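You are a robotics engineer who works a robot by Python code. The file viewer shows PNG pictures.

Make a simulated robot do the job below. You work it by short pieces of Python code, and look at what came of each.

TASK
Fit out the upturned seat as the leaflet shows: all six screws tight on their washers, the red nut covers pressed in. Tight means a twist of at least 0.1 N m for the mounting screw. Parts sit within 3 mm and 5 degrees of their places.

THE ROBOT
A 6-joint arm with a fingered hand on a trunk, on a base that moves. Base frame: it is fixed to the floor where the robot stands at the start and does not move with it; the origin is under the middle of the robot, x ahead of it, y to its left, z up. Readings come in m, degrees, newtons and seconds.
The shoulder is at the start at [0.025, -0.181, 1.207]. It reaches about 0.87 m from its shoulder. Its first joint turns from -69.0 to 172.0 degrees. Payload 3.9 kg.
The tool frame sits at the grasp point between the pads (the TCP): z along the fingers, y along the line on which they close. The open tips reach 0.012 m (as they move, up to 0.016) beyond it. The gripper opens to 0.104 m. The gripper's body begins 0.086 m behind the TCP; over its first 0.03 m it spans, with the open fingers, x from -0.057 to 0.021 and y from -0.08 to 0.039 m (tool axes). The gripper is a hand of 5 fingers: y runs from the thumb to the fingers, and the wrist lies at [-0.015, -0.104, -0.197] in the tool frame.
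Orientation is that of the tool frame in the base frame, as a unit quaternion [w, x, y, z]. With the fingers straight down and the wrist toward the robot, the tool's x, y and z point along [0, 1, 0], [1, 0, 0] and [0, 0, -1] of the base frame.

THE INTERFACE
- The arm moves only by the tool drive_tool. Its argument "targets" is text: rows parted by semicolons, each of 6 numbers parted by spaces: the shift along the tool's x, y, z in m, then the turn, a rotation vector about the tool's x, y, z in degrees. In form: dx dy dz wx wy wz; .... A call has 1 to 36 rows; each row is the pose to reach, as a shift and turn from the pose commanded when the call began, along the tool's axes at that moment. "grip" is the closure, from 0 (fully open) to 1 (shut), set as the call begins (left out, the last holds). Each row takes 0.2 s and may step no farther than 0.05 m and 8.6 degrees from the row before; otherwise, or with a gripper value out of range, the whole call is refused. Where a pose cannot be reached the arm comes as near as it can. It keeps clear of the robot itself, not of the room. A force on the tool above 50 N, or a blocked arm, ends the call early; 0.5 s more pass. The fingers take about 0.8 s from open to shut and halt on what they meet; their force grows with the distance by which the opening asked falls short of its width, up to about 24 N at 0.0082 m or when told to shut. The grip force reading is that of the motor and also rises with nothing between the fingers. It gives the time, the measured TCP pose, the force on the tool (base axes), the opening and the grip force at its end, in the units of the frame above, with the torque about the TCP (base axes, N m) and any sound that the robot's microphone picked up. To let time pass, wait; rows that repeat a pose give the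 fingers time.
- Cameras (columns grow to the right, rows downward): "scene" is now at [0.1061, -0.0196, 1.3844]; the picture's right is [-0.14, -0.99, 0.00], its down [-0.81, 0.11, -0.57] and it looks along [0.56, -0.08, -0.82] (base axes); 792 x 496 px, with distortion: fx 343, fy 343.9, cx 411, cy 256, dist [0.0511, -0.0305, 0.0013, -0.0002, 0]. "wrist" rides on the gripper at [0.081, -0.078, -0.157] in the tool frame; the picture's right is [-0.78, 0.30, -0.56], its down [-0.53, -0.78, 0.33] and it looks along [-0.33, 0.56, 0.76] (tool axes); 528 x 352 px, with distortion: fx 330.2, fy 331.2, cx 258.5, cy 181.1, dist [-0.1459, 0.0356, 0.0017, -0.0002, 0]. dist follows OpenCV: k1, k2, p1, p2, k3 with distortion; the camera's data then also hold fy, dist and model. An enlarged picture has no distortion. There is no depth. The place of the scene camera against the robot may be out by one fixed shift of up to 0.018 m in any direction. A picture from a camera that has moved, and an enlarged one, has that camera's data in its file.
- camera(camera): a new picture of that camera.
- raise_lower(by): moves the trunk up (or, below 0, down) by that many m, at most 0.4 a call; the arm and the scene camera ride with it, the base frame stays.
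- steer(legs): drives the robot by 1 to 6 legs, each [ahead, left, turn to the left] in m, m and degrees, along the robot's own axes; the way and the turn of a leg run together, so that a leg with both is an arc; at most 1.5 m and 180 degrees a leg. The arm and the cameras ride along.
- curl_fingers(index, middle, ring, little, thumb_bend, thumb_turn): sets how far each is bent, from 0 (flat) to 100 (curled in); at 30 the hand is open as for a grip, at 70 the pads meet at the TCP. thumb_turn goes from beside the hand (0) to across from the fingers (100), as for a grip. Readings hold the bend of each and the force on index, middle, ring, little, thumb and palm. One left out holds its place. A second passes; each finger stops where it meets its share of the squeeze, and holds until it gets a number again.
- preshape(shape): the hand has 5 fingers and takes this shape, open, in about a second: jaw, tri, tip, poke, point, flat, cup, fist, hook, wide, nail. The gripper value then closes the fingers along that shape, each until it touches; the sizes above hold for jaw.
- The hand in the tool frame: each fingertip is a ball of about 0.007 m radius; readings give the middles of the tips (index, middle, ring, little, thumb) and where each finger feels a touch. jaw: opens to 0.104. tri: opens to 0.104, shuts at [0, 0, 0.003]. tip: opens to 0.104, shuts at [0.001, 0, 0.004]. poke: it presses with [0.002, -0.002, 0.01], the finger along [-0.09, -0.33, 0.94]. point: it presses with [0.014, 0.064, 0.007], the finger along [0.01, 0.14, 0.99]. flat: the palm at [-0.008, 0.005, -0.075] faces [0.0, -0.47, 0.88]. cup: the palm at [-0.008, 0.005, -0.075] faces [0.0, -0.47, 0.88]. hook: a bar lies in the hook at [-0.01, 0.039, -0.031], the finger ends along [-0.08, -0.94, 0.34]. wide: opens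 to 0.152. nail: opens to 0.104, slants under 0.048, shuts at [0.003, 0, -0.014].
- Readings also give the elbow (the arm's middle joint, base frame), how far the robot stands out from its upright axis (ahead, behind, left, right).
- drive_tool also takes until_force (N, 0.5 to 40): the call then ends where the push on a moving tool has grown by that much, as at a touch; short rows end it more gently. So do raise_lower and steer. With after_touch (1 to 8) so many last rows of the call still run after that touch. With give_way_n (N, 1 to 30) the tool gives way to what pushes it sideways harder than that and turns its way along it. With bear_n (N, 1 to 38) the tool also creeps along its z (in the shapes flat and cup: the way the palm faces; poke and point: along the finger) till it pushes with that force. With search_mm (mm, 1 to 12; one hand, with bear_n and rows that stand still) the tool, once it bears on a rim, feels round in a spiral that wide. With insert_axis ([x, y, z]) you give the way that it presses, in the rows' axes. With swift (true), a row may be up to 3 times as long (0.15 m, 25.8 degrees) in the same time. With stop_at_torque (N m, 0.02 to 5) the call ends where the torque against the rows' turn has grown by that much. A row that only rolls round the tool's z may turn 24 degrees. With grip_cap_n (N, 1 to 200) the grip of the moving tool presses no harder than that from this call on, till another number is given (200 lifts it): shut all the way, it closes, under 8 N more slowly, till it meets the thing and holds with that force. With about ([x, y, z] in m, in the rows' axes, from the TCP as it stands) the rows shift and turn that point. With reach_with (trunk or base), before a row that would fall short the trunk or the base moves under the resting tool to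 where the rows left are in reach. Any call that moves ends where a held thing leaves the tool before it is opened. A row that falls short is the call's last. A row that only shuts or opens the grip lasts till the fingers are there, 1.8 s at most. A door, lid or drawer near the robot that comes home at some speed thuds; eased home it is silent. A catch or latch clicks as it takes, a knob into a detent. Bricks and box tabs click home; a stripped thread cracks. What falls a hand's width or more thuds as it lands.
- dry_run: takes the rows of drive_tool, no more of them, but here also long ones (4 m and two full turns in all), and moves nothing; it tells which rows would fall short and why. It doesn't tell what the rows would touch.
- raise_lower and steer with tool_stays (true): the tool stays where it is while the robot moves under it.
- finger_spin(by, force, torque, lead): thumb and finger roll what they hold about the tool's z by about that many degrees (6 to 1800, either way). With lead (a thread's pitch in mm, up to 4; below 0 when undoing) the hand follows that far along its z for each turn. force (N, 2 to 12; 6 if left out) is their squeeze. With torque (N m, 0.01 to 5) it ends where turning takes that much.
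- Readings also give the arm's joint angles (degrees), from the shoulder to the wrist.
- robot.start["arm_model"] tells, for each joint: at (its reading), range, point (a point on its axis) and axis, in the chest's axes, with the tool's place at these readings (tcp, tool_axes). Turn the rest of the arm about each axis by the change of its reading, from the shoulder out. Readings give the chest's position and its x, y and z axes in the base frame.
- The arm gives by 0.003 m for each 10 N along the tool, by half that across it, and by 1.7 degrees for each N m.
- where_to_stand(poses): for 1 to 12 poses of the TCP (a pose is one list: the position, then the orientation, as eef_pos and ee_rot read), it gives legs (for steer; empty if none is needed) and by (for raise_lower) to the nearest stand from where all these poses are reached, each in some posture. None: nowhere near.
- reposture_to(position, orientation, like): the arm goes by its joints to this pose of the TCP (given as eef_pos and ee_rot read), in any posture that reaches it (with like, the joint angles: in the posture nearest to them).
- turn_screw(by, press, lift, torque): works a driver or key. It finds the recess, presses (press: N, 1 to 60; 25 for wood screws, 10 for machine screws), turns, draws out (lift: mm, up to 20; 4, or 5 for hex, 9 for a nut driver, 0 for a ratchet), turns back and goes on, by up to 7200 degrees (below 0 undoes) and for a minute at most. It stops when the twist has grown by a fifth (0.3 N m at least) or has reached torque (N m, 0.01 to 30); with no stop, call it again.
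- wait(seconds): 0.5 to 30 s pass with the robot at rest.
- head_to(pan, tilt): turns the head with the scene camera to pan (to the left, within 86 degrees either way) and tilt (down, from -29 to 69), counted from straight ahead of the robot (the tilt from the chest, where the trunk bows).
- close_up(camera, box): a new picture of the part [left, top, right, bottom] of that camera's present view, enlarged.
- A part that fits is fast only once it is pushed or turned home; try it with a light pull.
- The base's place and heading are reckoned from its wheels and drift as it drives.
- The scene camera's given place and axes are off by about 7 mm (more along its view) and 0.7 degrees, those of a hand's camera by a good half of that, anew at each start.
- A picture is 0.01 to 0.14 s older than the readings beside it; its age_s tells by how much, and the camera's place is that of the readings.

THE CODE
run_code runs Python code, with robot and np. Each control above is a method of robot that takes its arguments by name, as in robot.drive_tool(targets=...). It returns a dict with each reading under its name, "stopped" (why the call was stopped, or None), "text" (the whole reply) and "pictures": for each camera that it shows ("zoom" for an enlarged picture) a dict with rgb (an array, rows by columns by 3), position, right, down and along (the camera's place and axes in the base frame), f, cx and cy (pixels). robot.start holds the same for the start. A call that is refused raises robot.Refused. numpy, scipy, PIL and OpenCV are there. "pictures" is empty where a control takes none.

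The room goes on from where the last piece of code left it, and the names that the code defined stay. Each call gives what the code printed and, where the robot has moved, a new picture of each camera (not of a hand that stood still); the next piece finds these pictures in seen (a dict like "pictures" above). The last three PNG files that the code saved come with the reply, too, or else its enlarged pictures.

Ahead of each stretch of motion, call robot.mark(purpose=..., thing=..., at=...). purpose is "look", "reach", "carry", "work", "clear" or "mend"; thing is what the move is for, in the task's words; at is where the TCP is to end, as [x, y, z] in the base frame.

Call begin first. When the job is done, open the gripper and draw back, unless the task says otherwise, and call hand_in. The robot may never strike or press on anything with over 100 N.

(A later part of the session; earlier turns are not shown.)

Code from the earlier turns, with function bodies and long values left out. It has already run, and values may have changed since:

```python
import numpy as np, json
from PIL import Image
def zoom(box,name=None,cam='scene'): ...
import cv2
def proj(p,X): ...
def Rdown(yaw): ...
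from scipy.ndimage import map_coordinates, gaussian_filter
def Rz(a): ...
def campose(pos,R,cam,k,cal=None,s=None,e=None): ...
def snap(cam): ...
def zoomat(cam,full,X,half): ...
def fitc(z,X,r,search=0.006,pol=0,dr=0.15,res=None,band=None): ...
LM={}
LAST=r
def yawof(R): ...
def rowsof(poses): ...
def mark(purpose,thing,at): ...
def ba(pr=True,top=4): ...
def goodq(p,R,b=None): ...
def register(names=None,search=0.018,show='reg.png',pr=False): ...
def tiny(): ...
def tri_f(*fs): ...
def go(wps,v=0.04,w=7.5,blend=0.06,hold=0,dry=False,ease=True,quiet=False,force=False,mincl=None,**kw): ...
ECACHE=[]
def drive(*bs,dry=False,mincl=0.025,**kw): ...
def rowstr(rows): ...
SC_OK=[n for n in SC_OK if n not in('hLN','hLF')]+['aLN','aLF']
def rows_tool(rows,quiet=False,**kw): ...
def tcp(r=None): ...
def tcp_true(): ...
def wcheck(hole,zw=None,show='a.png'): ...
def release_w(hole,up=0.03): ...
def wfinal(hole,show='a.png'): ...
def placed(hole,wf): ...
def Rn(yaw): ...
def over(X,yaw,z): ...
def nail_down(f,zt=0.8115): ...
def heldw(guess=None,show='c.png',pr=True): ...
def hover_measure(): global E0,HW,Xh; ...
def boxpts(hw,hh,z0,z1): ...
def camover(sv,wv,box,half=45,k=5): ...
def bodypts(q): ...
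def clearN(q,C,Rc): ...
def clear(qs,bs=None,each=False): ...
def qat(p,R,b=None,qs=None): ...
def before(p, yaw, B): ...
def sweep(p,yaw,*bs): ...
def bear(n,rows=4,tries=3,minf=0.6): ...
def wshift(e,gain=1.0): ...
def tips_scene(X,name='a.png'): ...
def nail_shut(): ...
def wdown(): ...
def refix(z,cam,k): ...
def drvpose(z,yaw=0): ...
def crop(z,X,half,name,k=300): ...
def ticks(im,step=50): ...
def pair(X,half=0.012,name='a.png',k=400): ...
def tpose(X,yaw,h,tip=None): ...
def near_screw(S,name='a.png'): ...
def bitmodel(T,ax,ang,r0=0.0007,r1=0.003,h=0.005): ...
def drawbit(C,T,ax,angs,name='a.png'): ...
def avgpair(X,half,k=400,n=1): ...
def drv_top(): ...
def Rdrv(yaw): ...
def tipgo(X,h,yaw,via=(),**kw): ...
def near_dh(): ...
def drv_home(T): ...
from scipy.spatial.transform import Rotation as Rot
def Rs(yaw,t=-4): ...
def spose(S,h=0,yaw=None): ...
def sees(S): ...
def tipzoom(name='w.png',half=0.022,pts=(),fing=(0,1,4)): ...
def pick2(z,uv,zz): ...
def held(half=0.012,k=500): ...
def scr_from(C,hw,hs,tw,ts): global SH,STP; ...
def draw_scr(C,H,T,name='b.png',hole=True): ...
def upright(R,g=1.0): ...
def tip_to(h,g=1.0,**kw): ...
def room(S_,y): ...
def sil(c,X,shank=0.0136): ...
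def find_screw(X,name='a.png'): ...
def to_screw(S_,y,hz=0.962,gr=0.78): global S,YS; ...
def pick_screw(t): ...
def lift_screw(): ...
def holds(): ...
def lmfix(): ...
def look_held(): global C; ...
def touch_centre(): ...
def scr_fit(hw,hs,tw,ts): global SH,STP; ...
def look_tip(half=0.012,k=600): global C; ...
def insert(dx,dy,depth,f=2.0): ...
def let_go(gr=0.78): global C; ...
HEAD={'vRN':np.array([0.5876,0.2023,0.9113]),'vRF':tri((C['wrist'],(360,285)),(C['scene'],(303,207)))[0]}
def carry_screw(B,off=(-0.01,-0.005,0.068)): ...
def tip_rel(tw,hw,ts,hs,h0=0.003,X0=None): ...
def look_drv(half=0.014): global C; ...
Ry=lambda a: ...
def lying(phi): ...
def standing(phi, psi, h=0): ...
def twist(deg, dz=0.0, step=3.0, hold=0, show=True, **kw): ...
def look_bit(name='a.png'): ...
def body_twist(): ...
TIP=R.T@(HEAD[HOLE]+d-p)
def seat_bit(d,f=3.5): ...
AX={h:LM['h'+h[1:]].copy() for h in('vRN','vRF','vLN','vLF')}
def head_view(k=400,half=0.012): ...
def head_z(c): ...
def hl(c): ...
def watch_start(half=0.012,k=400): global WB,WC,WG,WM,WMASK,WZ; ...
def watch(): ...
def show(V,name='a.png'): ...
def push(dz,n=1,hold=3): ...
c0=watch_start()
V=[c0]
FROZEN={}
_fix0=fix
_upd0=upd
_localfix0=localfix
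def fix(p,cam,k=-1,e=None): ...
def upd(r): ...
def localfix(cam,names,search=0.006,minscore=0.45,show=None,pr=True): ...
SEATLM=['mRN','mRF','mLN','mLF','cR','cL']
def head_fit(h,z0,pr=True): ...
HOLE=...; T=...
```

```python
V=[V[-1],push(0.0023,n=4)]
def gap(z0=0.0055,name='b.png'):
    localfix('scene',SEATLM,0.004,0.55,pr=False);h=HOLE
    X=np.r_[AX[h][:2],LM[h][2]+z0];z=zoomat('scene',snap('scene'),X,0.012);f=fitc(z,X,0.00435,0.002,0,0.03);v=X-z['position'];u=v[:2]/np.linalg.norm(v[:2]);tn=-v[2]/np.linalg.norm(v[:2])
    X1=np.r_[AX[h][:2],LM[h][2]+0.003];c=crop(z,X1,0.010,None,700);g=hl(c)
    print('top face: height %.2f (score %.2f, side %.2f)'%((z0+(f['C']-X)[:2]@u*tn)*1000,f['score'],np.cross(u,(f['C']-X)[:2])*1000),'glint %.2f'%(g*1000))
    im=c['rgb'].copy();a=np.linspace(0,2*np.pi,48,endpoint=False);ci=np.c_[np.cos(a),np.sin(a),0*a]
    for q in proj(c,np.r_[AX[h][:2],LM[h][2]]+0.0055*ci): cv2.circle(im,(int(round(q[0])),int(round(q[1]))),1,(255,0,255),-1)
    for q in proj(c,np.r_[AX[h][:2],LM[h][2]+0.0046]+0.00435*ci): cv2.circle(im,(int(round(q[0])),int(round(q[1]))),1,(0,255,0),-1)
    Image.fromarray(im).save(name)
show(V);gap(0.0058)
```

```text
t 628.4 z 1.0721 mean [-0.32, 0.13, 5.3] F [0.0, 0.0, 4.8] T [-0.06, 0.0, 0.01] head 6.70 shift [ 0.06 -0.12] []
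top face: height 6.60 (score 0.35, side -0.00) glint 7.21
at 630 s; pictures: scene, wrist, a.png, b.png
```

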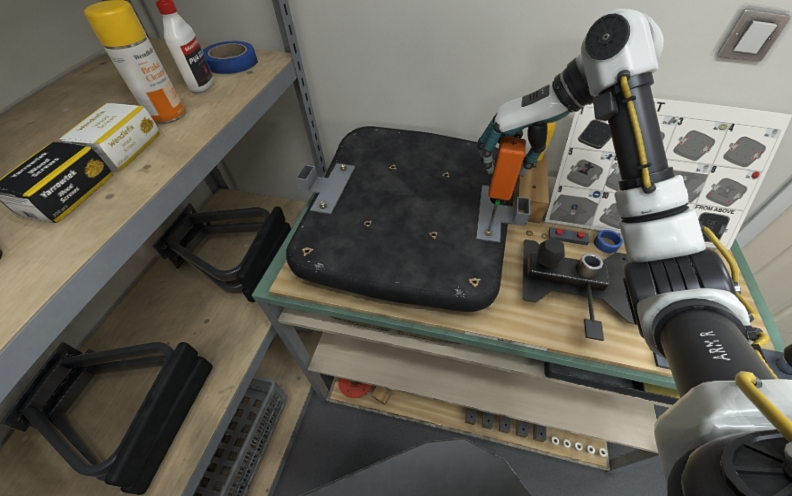

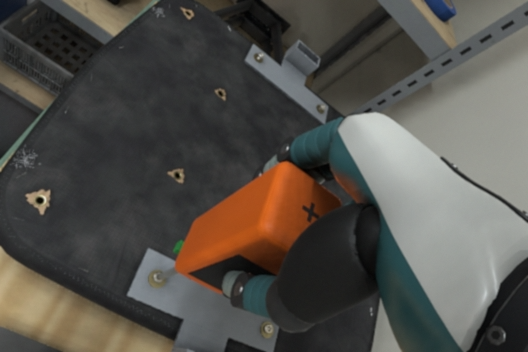

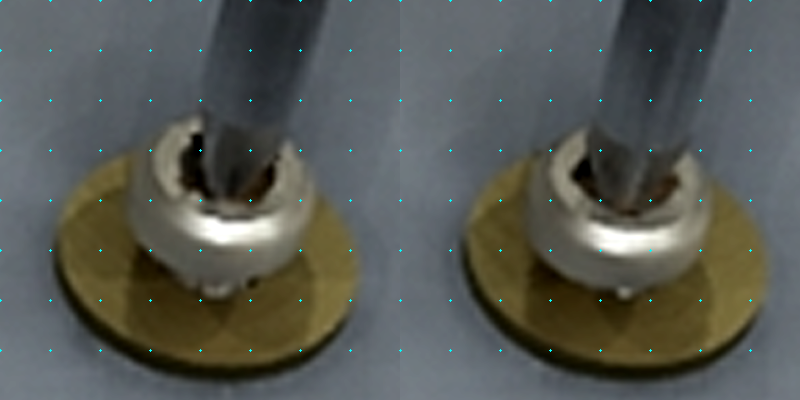

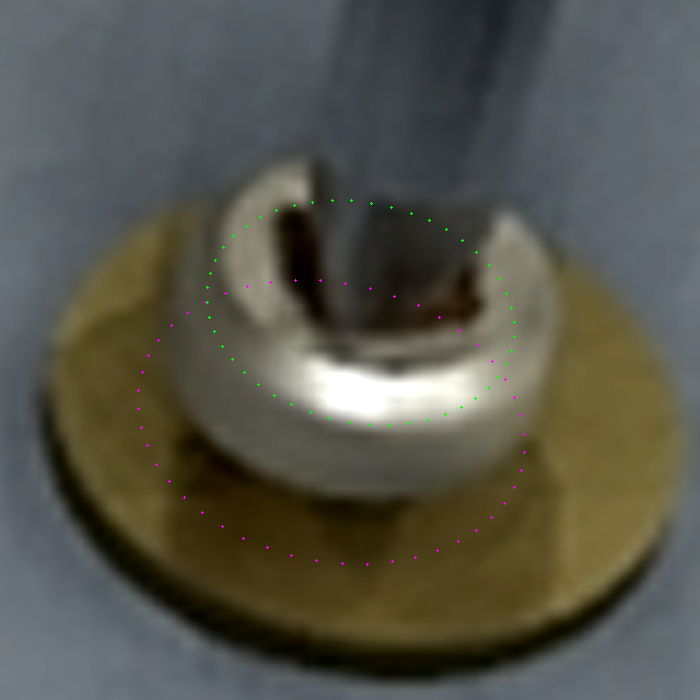

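```python
c1=watch();print(hl(c1)*1000)
r=upd(robot.wait(seconds=1));c2=watch();print(r.get('mean force'),r['force'],r['wrist_torque'],hl(c2)*1000,body_twist());print(r['text'])
show([V[-1],c1,c2]);tiny()
```

```text
5.218226993330668
[-0.17, -0.16, 1.4] [-0.1, -1.0, 1.3] [-0.07, 0.02, -0.01] 4.953323332002862 (np.float64(-1.3), array([4.3, 0.9]))
clock: 635.2
eef_pos: [0.5943, 0.2079, 1.0718]
ee_rot: [0.006, 0.014, 1.0, 0.012]
force: [-0.1, -1.0, 1.3]
mean force: [-0.17, -0.16, 1.4]
wrist_torque: [-0.07, 0.02, -0.01]
grip_width: 0.0318
grip_force: 24.0
shape: tri
bend: [58.0, 58.0, 100.0, 100.0, 55.0, 100.0]
finger forces: [12.6, 11.8, 0.0, 0.0, 24.7, 0.0]
fingertips: [[0.0081, 0.0234, 0.0046], [-0.0076, 0.0227, 0.0044], [-0.0254, -0.0042, -0.0657], [-0.0369, -0.0051, -0.0705], [0.0016, -0.029, 0.0026]]
touch: [[0.0083, 0.0191, 0.0036], [-0.0082, 0.0192, 0.0046], -, -, [0.0013, -0.0229, 0.0027]]
joint angles: [40.3, 43.2, 0.0, 93.8, 75.1, -103.5, -37.8]
elbow: [0.3464, 0.0038, 1.1058]
trunk travel left (down, up): [-0.376, 0.081]
robot x, y, heading: [-0.0393, 0.2448, 32.8]
stands out: [0.57, 0.304, 0.297, 0.523]
chest position: [-0.053, 0.2273, 1.2726]
chest axes: [[0.8387, 0.5442, -0.0198], [-0.5443, 0.8389, 0.0036], [0.0185, 0.0078, 0.9998]]
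head pan, tilt: [-19.9, 50.0]
stops so far: 1
at 636 s; pictures: scene, wrist, a.png, m.png
```

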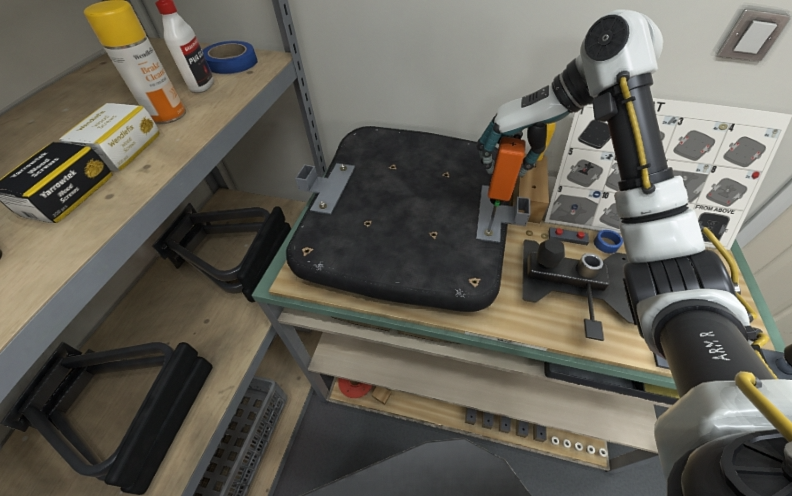

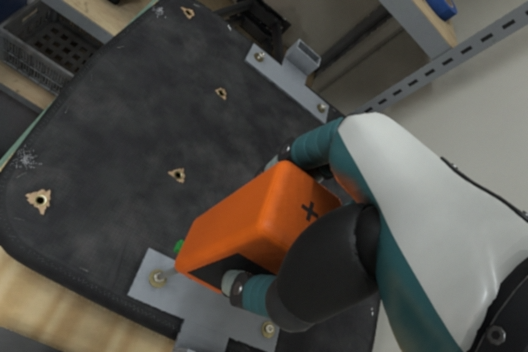

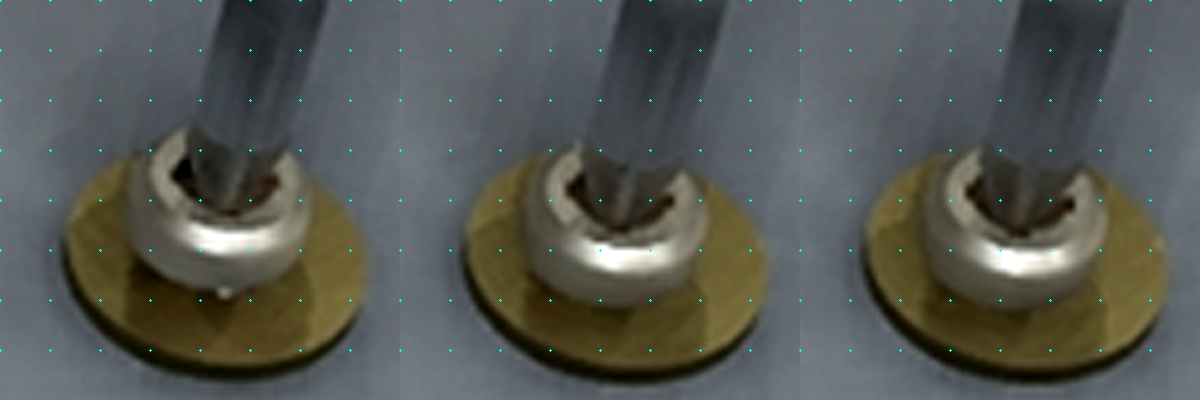

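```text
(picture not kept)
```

```python
V=[watch()];print(hl(V[-1])*1000)
gap(0.0052)
V.append(watch());print(hl(V[-1])*1000);show([c2]+V)
```

```text
4.967177763895926
top face: height 5.69 (score 0.39, side -0.02) glint 6.20
4.941307319855571
at 641 s; pictures: b.png, a.png
```

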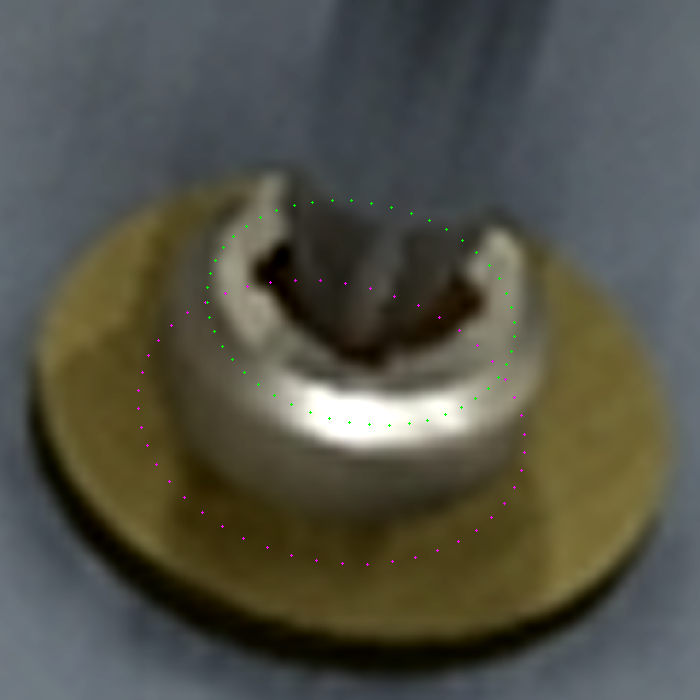

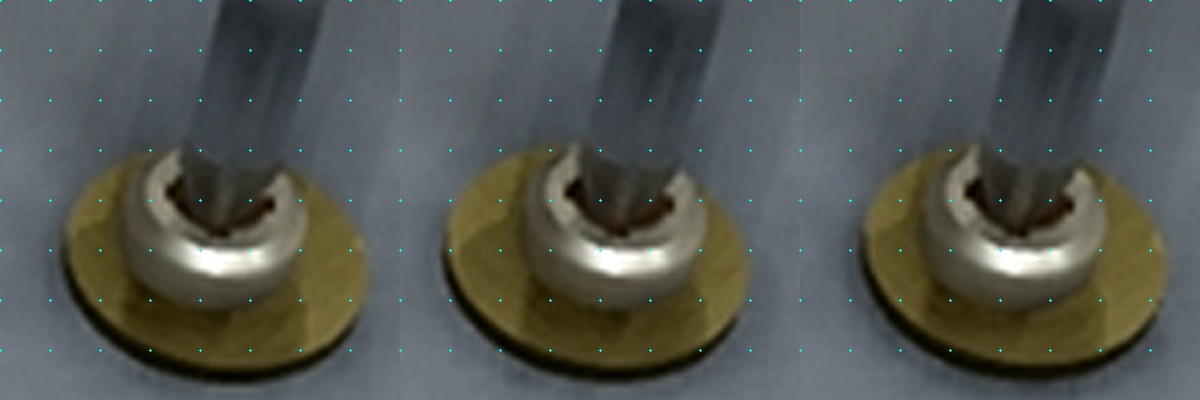

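```python
def turnrows(seq):
    # seq: (clockwise degrees, metres down) about the upright through the bit
    p,R=tcp();up=R.T@np.array([0,0,1.]);rows=[]
    for deg,dz in seq:
        w=-up*deg;Q=Rot.from_rotvec(w,degrees=True).as_matrix();rows.append(np.r_[TIP-Q@TIP-up*dz,w])
    return rows
def report(r):
    c=watch();print('t %.1f yaw %.1f z %.4f mean %s F %s T %s head %.2f %s'%(r['clock'],yawof(tcp()[1]),tcp()[0][2],r.get('mean force'),r['force'],r['wrist_torque'],hl(c)*1000,r['stopped'] or ''));return c
def pulse(n,kick=0.0015,back=0.0022):
    seq=[(0.1,kick*0.6),(0.2,kick)]+[(0.2+0.1*k,kick+0.00004*k) for k in range(1,n+1)];e=seq[-1];seq+=[(e[0]+0.1,e[1]-back)]*3
    return report(rows_tool(turnrows(seq),quiet=True,stop_at_torque=0.1))
V=[V[-1],pulse(9)];V.append(watch());print(hl(V[-1])*1000);show(V)
```

```text
t 648.5 yaw 87.0 z 1.0709 mean [0.13, 0.16, -1.12] F [-0.2, -0.2, -2.0] T [0.04, 0.01, 0.0] head 3.90 
3.8885105003203306
at 649 s; pictures: scene, wrist, a.png
```

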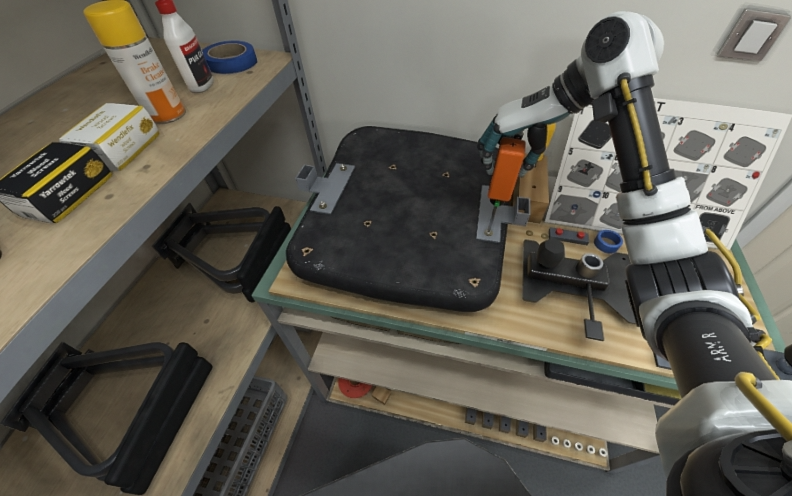

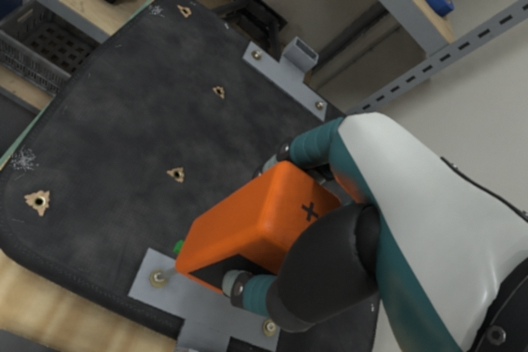

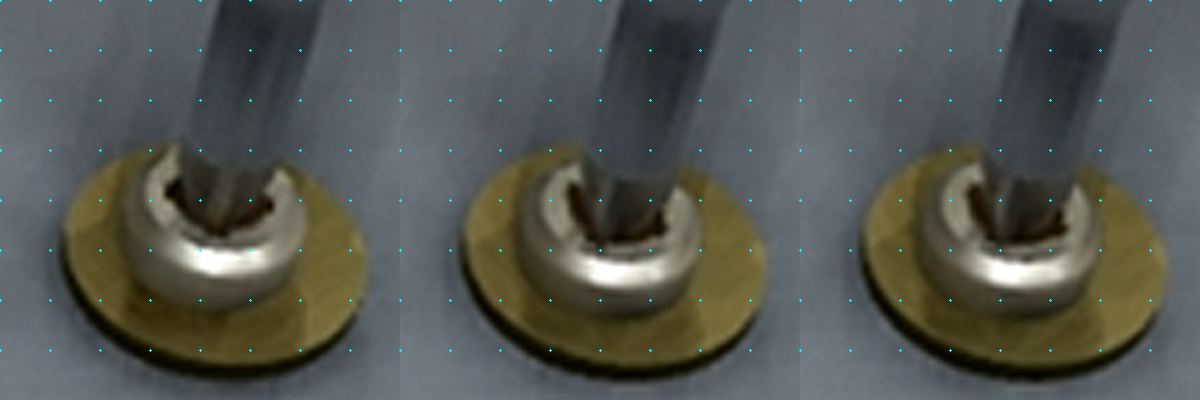

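```python
def set_press(target=1.3,tries=4):
    for i in range(tries):
        f=LAST.get('mean force',LAST['force'])[2] if i else min(LAST.get('mean force',LAST['force'])[2],LAST['force'][2]+0.5)
        if i and abs(f-target)<0.7: break
        dz=np.clip((target-f)/2600,-0.001,0.0012);p,R=tcp();r=rows_tool([R.T@np.array([0,0,-dz])]*4,quiet=True);print('  press: %.2f mm -> %s'%(dz*1000,r.get('mean force')))
set_press()
def stroke(deg,step=4.0,tq=0.15):
    n=int(np.ceil(deg/step));seq=[(deg*k/n,deg*k/n/360*0.001) for k in range(1,n+1)]
    return report(rows_tool(turnrows(seq),quiet=True,stop_at_torque=tq))
print(robot.dry_run(targets=rowstr(turnrows([(5*k,0) for k in range(1,21)])))['text'].split('\n')[0])
V=[V[-1],stroke(92)];show(V);print(body_twist());tiny()
```

```text
press: 1.08 mm -> [-0.29, -0.02, 1.22]
every row is in reach
t 659.0 yaw -5.3 z 1.0694 mean None F [0.1, 0.1, 2.9] T [-0.04, 0.01, 0.03] head 10.72 
(np.float64(5.6), array([ 2.6, -1.7]))
at 661 s; pictures: scene, wrist, a.png, m.png
```

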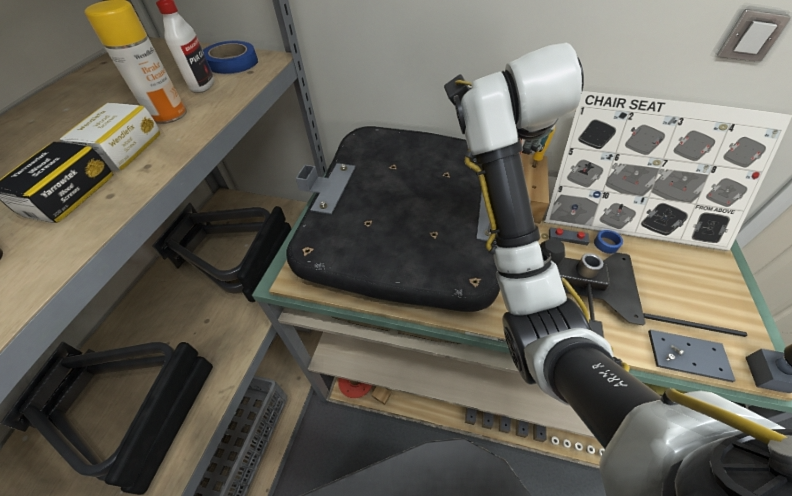

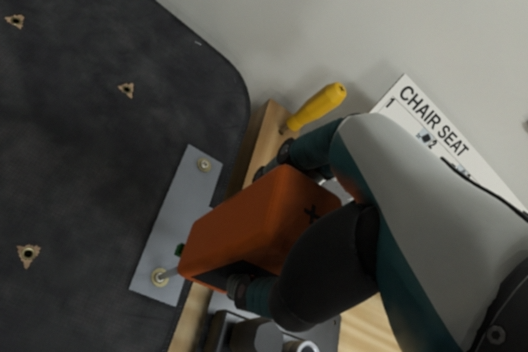

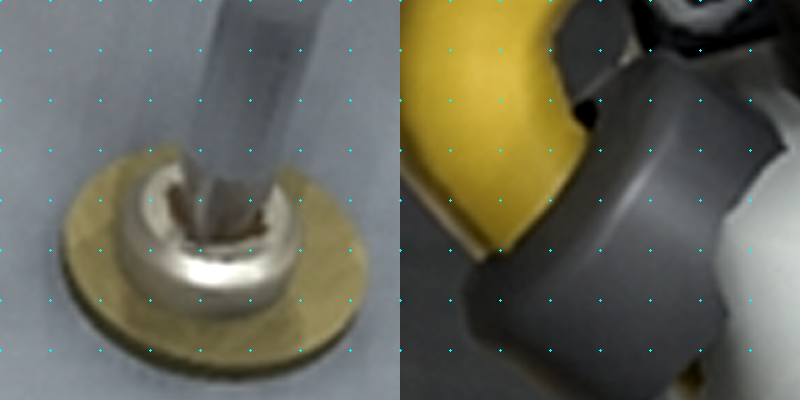

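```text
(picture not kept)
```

```python
p,R=tcp();r=rows_tool([R.T@np.array([0,0,0.0007])]*3);print(r.get('mean force'))
p,R=tcp_true();X=p+R@TIP+[0,0,0.002];V=[]
for i in range(3): V.append(crop(zoomat('wrist',snap('wrist'),X,0.011),X,0.011,None,450))
show(V);print(body_twist())
```

```text
t=661.8 p=[0.5877 0.2032 1.0687] yaw=-4.77 tilt=[ 1.66 -0.86] F=[0.0, -0.1, -0.1] T=[0.03, -0.02, 0.19] w=0.0307 gf=24.3 ff=[12.2, 12.2, 0.0, 0.0, 24.3, 0.0] q=[35, 17, 0, 108, -6, -110, 28] cz=1.273 stop=None
   > mean force: [0.49, 0.03, 0.33]
   > touch: [[0.0087, 0.0184, 0.0041], [-0.0083, 0.0193, 0.0045], -, -, [-0.0005, -0.0229, 0.0026]]
   > joints allow a turn about the tool's z of: [30.0, -110.0]
   > stops so far: 1
[0.49, 0.03, 0.33]
(np.float64(2.1), array([3.4, 0.3]))
at 662 s; pictures: scene, wrist, a.png
```

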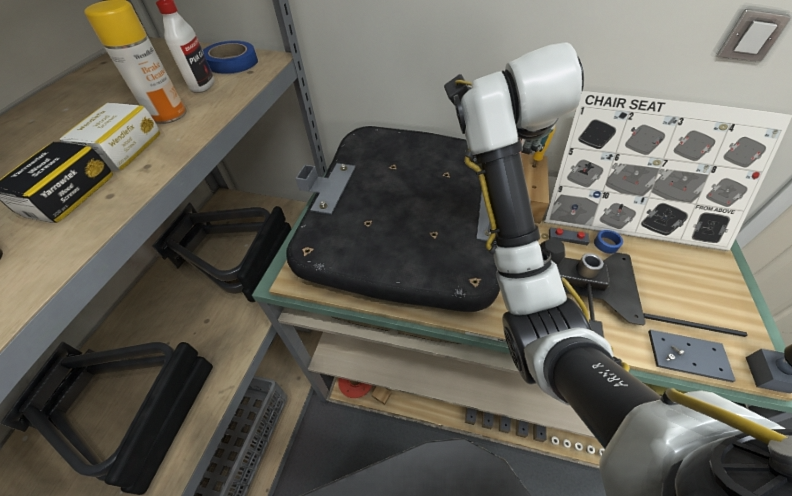

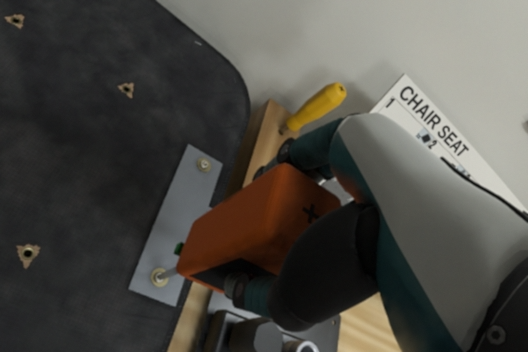

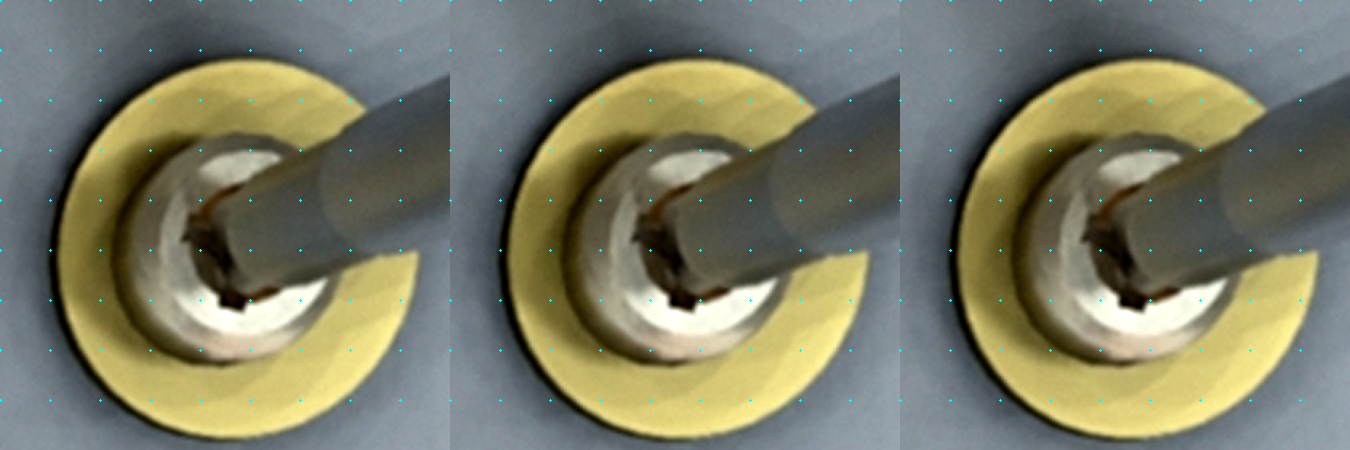

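```python
r=upd(robot.wait(seconds=0.5));print(r['wrist_torque'],r.get('mean force'),body_twist())
p,R=tcp_true();V=[V[-1],crop(zoomat('wrist',snap('wrist'),X,0.011),X,0.011,None,450)];show(V)
BL=np.array([-0.04,0.25,70.])
for B_ in(BL,np.array([-0.04,0.30,62.]),np.array([0.0,0.30,62.]),np.array([-0.02,0.25,66.])):
    for H_ in('vLN','vLF'):
        print(B_,H_,[(y,round(goodq(HEAD[H_]+[0,0,0.162],Rdown(y),B_)[1])) for y in(0,20,40,60,80,100,120)])
```

```text
[0.01, 0.04, 0.16] [-0.1, 0.01, 0.09] (np.float64(1.0), array([3.5, 0.2]))
[-0.04  0.25 70.  ] vLN [(0, 6), (20, 11), (40, 17), (60, 18), (80, 18), (100, 21), (120, 10)]
[-0.04  0.25 70.  ] vLF [(0, 24), (20, 25), (40, 23), (60, 19), (80, -99), (100, -99), (120, -99)]
[-0.04  0.3  62.  ] vLN [(0, 7), (20, 10), (40, 14), (60, 20), (80, 21), (100, 16), (120, 6)]
[-0.04  0.3  62.  ] vLF [(0, 27), (20, 29), (40, 26), (60, 22), (80, -99), (100, -99), (120, -99)]
[ 0.   0.3 62. ] vLN [(0, 2), (20, 5), (40, 10), (60, 16), (80, 18), (100, 16), (120, 7)]
[ 0.   0.3 62. ] vLF [(0, 22), (20, 25), (40, 27), (60, 26), (80, 23), (100, 2), (120, -99)]
[-0.02  0.25 66.  ] vLN [(0, 7), (20, 10), (40, 14), (60, 19), (80, 21), (100, 17), (120, 8)]
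[-0.02  0.25 66.  ] vLF [(0, 26), (20, 29), (40, 27), (60, 23), (80, 10), (100, -99), (120, -99)]
at 662 s; pictures: scene, wrist, a.png
```

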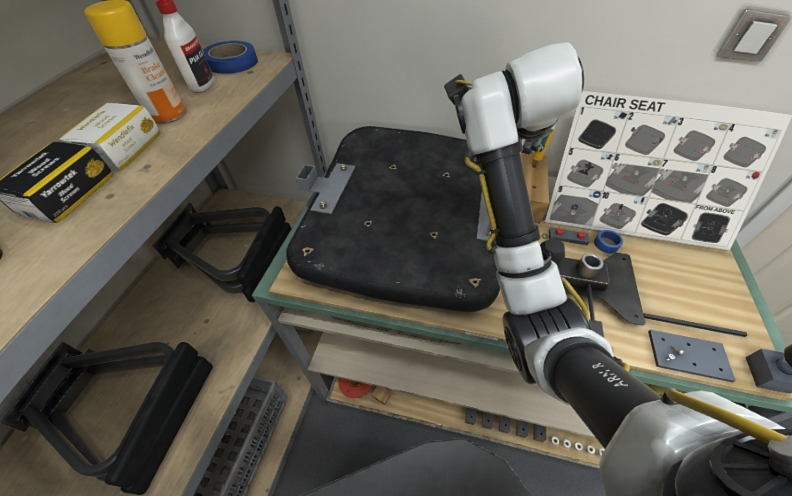

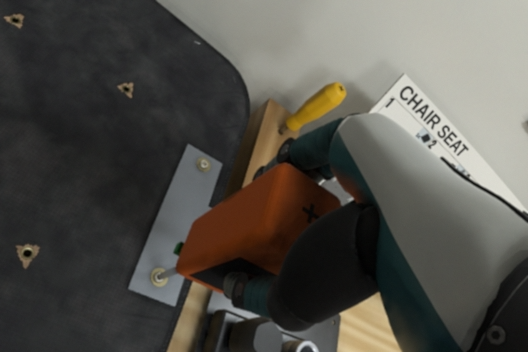

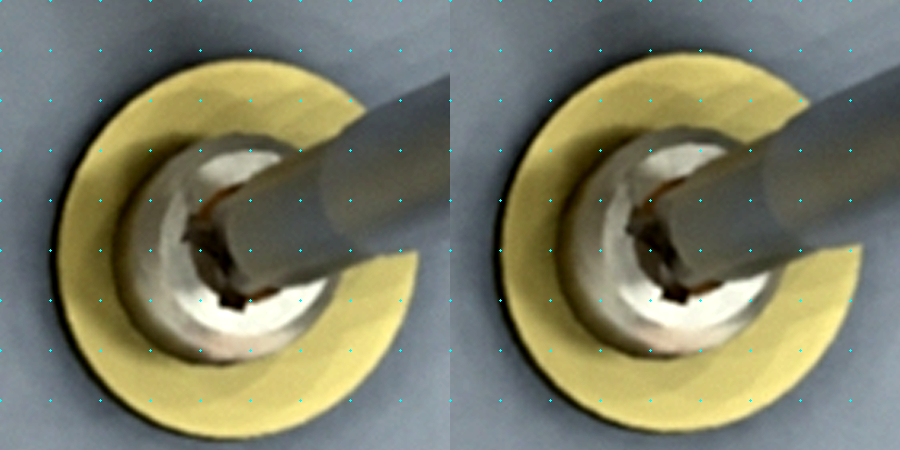

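```python
BL=np.array([0.0,0.30,62.])
mark('carry','electric driver',HEAD['vLN']+[0,0,0.171])
p,R=tcp();T=p+R@TIP;R2=Rdrv(92)
pb,yb=before(HEAD['vLN']+[0,0,0.04]-R2@TIP,92,BL);Rb=Rdrv(yb)
Rq=Rz(np.radians(2))@R
way=[(T+[0,0,0.012]-Rq@TIP,Rq),(T+[0,0.01,0.045]-Rq@TIP,Rq),(pb,Rb)]
go(way,dry=True,blend=0.008)
go(way,blend=0.008,mincl=0.0)
c=watch();print('seated: watch',hl(c)*1000);gap(0.0046)
HOLE='vRF';gap(0.0046,'a.png');HOLE='vRN'
drive(BL,dry=True)
```

```text
rows 12, model err 0.0000, quality 1 (end 15), clearance 0.017 held-seat at step 0, end q [42, 45, 0, 99, 64, -100, -14]
every row is in reach
t=665.2 p=[0.6083 0.1982 1.1162] yaw=61.82 tilt=[0.59 1.73] F=[-0.7, -0.1, -2.8] T=[0.0, 0.0, -0.03] w=0.0300 gf=23.8 ff=[11.3, 12.2, 0.0, 0.0, 23.6, 0.0] q=[42, 44, 0, 100, 63, -100, -13] cz=1.273 stop=None
   > touch: [[0.0089, 0.0186, 0.0041], [-0.0084, 0.0191, 0.0044], -, -, [-0.0003, -0.0235, 0.0029]]
   > joints allow a turn about the tool's z of: [80.0, -30.0]
   > stops so far: 1
seated: watch 3.394539668049999
top face: height 3.85 (score 0.49, side -0.16) glint 4.53
top face: height 3.99 (score 0.43, side -0.10) glint 4.82
(array([ 0. ,  0.3, 62. ]),) sweep clearance 0.053 held-seat at step 0, base max x -0.000, tcp x max 0.626 end [0.593 0.582 1.116] yaw 92
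at 665 s; pictures: scene, wrist, b.png, a.png
```

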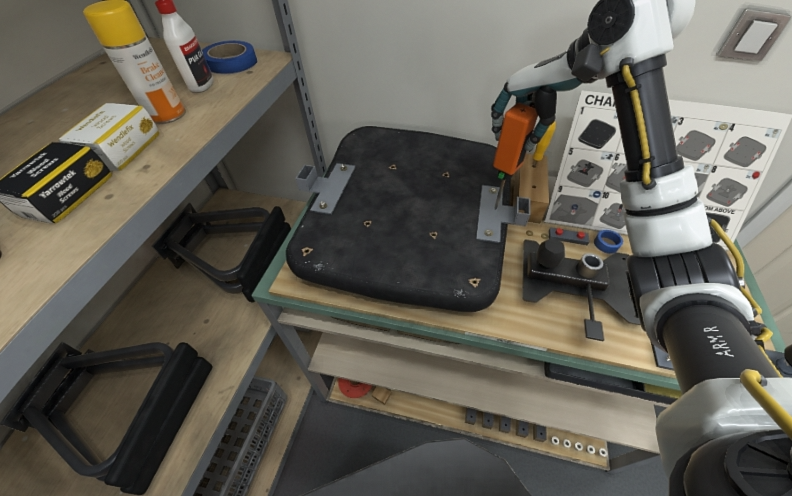

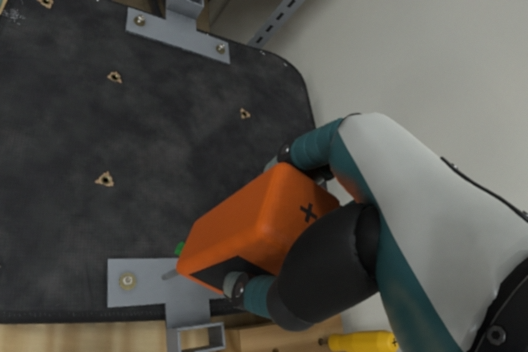

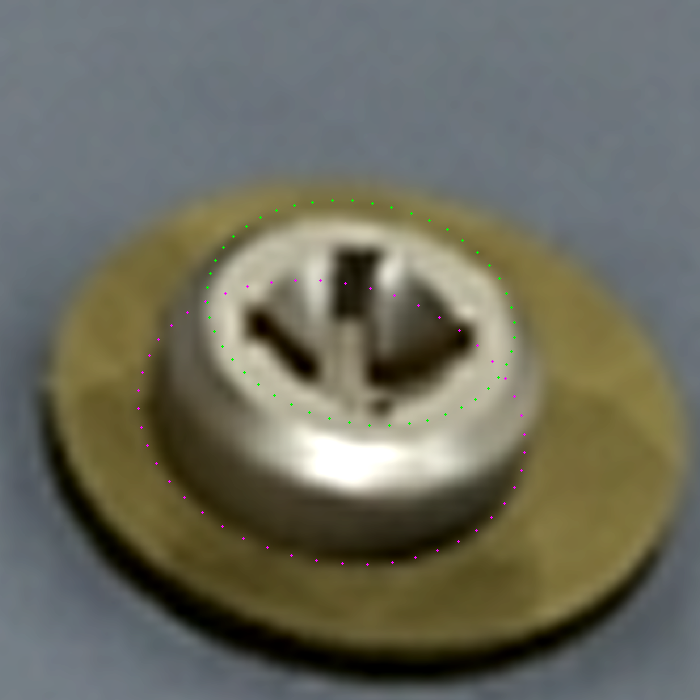

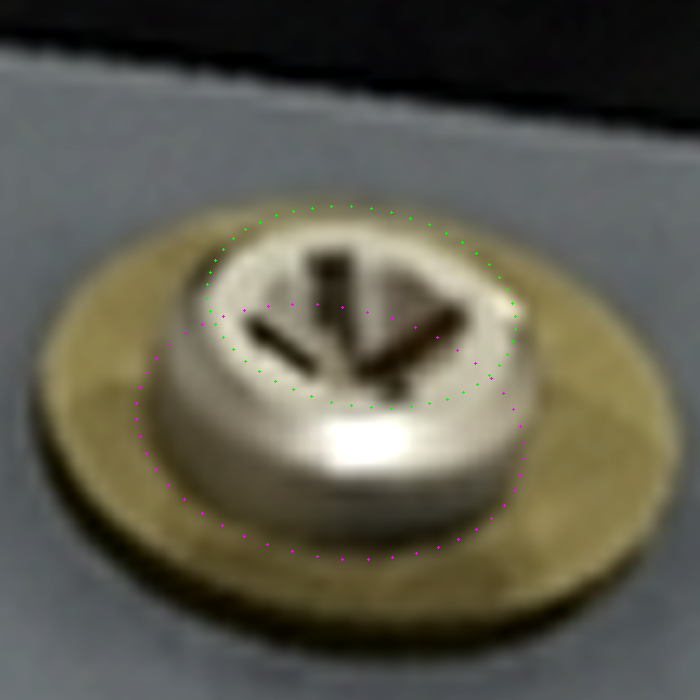

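```python
drive(BL);register(show=None);ba(pr=False)
HOLE='vLN';YD=92;HEAD['vLN']=np.r_[AX['vLN'][:2]-[0.0004,0.0001],0.9105]
TOP,_=drv_top();print(TOP)
tipgo(HEAD[HOLE],0.004,YD,via=[[0,0,0.014]],v=0.02,blend=0.01,mincl=0.004)
look_drv()
```

```text
sweep clearance 0.053 held-seat at step 0, base max x -0.000, tcp x max 0.626 end [0.593 0.582 1.116] yaw 92 | base [ 0.0037  0.3015 62.7734]
t=667.2 p=[0.5887 0.5858 1.1171] yaw=92.11 tilt=[-0.33  1.8 ] F=[-0.3, 0.1, -2.5] T=[-0.01, 0.02, 0.03] w=0.0300 gf=23.7 ff=[11.3, 12.3, 0.1, 0.0, 23.7, 0.0] q=[42, 44, 0, 100, 63, -100, -13] cz=1.274 stop=None
   > touch: [[0.0095, 0.0192, 0.0038], [-0.0094, 0.0192, 0.0035], -, -, [-0.0003, -0.0222, 0.0028]]
   > stops so far: 1
registered on 5/5: shift at base [0.7 3.2] mm, turn -0.38 deg, rms 0.09 mm; out: []
[ 0.0047 -0.0001 -0.051 ]
t=668.4 p=[0.5959 0.5834 1.0811] yaw=91.74 tilt=[-0.76  1.24] F=[0.1, -0.2, -2.7] T=[0.02, 0.02, 0.0] w=0.0300 gf=23.7 ff=[11.3, 12.3, 0.0, 0.0, 23.5, 0.1] q=[38, 44, 0, 99, 63, -96, -15] cz=1.273 stop=None
   > touch: [[0.0093, 0.0189, 0.0039], [-0.0092, 0.0188, 0.0038], -, -, [0.0004, -0.0231, 0.0018]]
   > joints allow a turn about the tool's z of: [100.0, -40.0]
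   > stops so far: 1
localfix wrist ['cL'] e/sig [-1.7  0.7  0.4 -0.4 -0.7 -0.1] max res 0.2
expected tip - head [ 1.   -2.17  2.95]
at 668 s; pictures: scene, wrist, a.png
```

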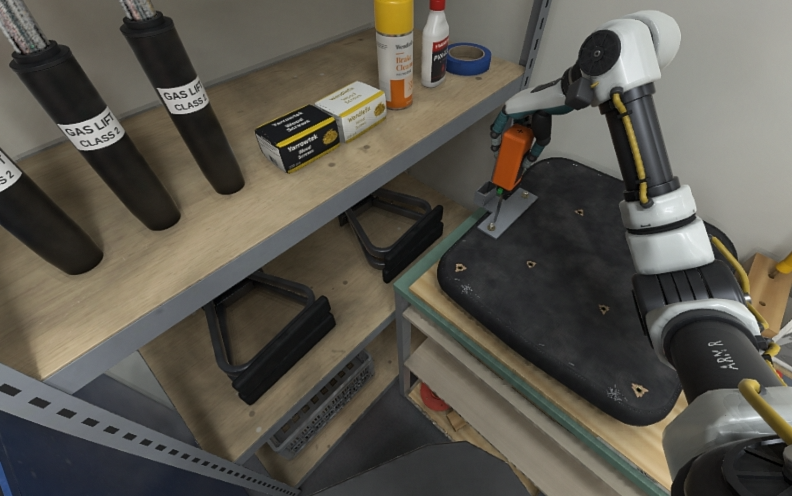

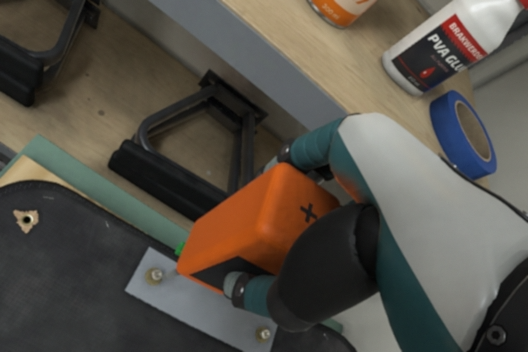

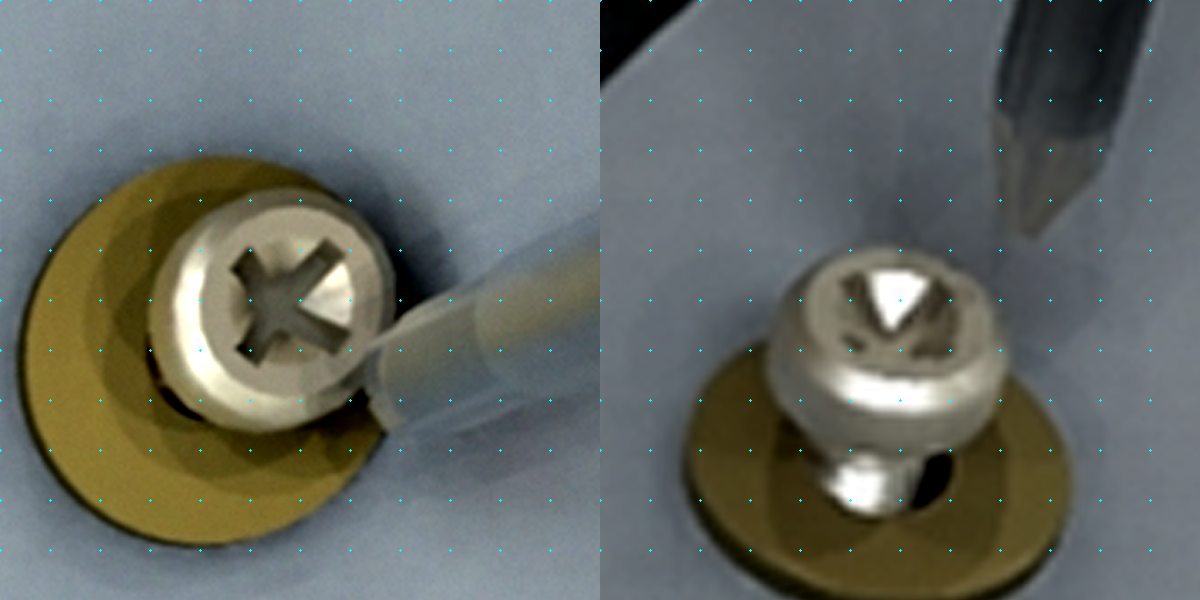

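```python
d=tip_rel((365,395),(291,300),(428,236),(297,312),0.003,HEAD[HOLE])
p,R=tcp_true();TIP=R.T@(HEAD[HOLE]+d-p);print(TIP)
gap(0.010)
def aim_bit(d,h=0.002):
    p,R=tcp();T=p+R@TIP;ax=R@(TIP-TOP);ax/=np.linalg.norm(ax);Rn_=Rot.from_rotvec(np.cross(ax,[0,0,-1])).as_matrix()@R
    T2=T-d+[0,0,h];rows=[]
    for f in(0.5,1.0):
        Rr=Rot.from_rotvec(f*np.cross(ax,[0,0,-1])).as_matrix()@R;rows.append((T+(T2-T)*f-Rr@TIP,Rr))
    return upd(robot.drive_tool(targets=rowsof(rows)))
aim_bit(d);look_drv()
```

```text
tip-hole [ 4.56 -3.17  3.65] [ 0.4  0.6 -0.7  0.4  0.9]
[-0.002  -0.006   0.1662]
top face: height 9.04 (score 0.43, side -0.02) glint 9.46
localfix wrist ['cL'] e/sig [-2.6 -0.3  0.2  0.1 -0.8 -0.2] max res 0.2
expected tip - head [ 0.95 -0.99  3.95]
at 669 s; pictures: scene, wrist, b.png, a.png
```

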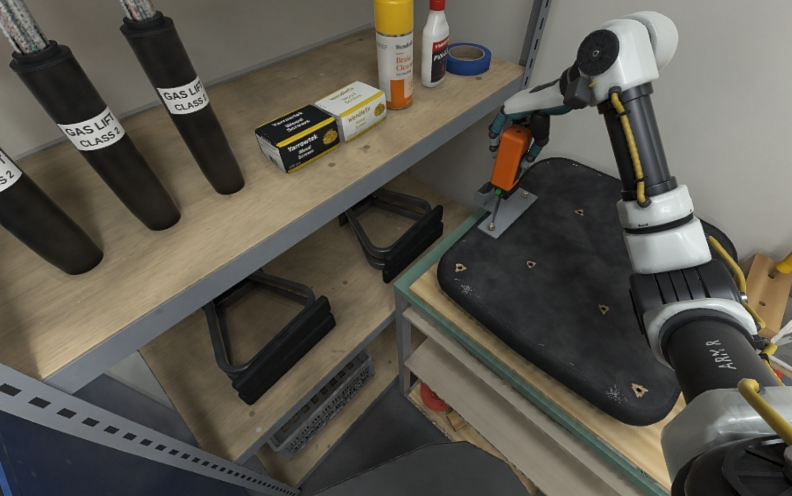

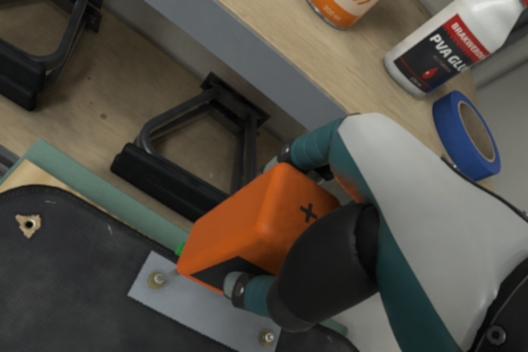

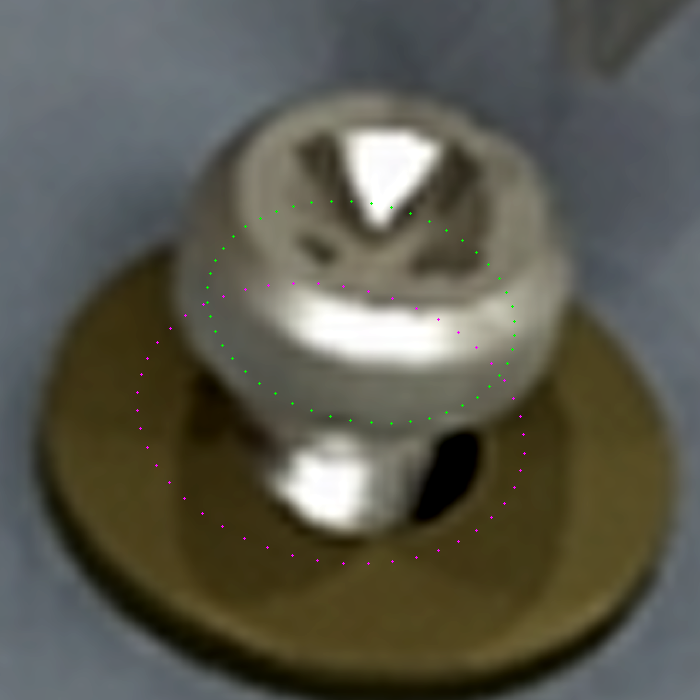

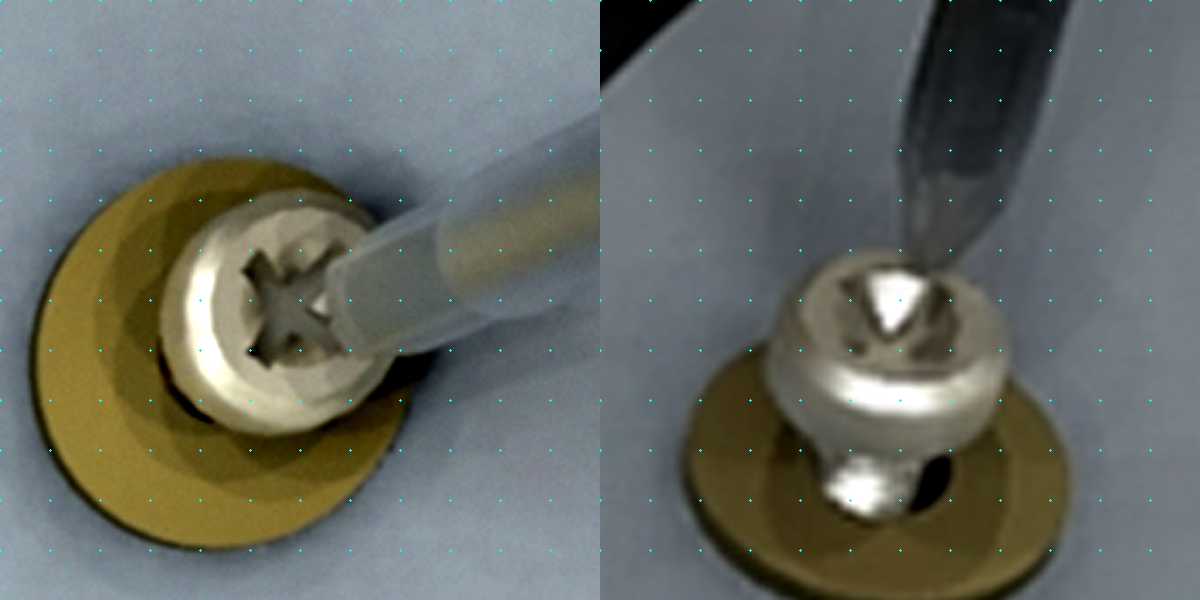

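```python
d=tip_rel((330,318),(301,303),(329,266),(297,313),0.0022,HEAD[HOLE])
mark('work','bracket screw',tcp()[0]-[0,0,0.012])
V=[watch_start()];H0=hl(V[0]);print('start',H0*1000)
def seat_bit(d,f=3.5):
    p,R=tcp();rows=[R.T@np.r_[-d[:2],-(d[2]-0.001)*0.5],R.T@np.r_[-d[:2],-(d[2]-0.0003)]]
    rows+=[R.T@np.r_[-d[:2],-(d[2]+0.0006*k)] for k in range(1,11)]
    return rows_tool(rows,until_force=f,quiet=True)
seat_bit(d);set_press();V.append(watch());print(hl(V[-1])*1000);show(V)
```

```text
tip-hole [ 1.06 -0.53  2.52] [ 0.3 -0.2  0.1  0.5  0.5]
washer [-0.79 -0.72  0.  ] 0.43
start 9.37240940271254
t=672.0 p=[0.5928 0.5887 1.0747] yaw=91.73 tilt=[-1.6   1.29] F=[0.2, 0.2, -1.6] T=[0.06, 0.0, -0.02] w=0.0301 gf=24.6 ff=[12.1, 11.4, 0.0, 0.0, 23.5, 0.1] q=[37, 44, 0, 98, 63, -96, -15] cz=1.273 stop=stopped in row 10: the force on the tool changed by as much as was asked; the commanded pose now lies on the row's line, as far along as the tool got
   > touch: [[0.0095, 0.019, 0.0046], [-0.0087, 0.0197, 0.0047], -, -, [0.0009, -0.0232, 0.0037]]
   > joints allow a turn about the tool's z of: [100.0, -40.0]
   > stops so far: 1
   > stopped in row 10: the force on the tool changed by as much as was asked; the commanded pose now lies on the row's line, as far along as the tool got
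  press: 1.12 mm -> [0.42, -0.12, 0.1]
  press: 0.46 mm -> [0.11, -0.04, 1.69]
9.285636624452259
at 674 s; pictures: scene, wrist, a.png
```

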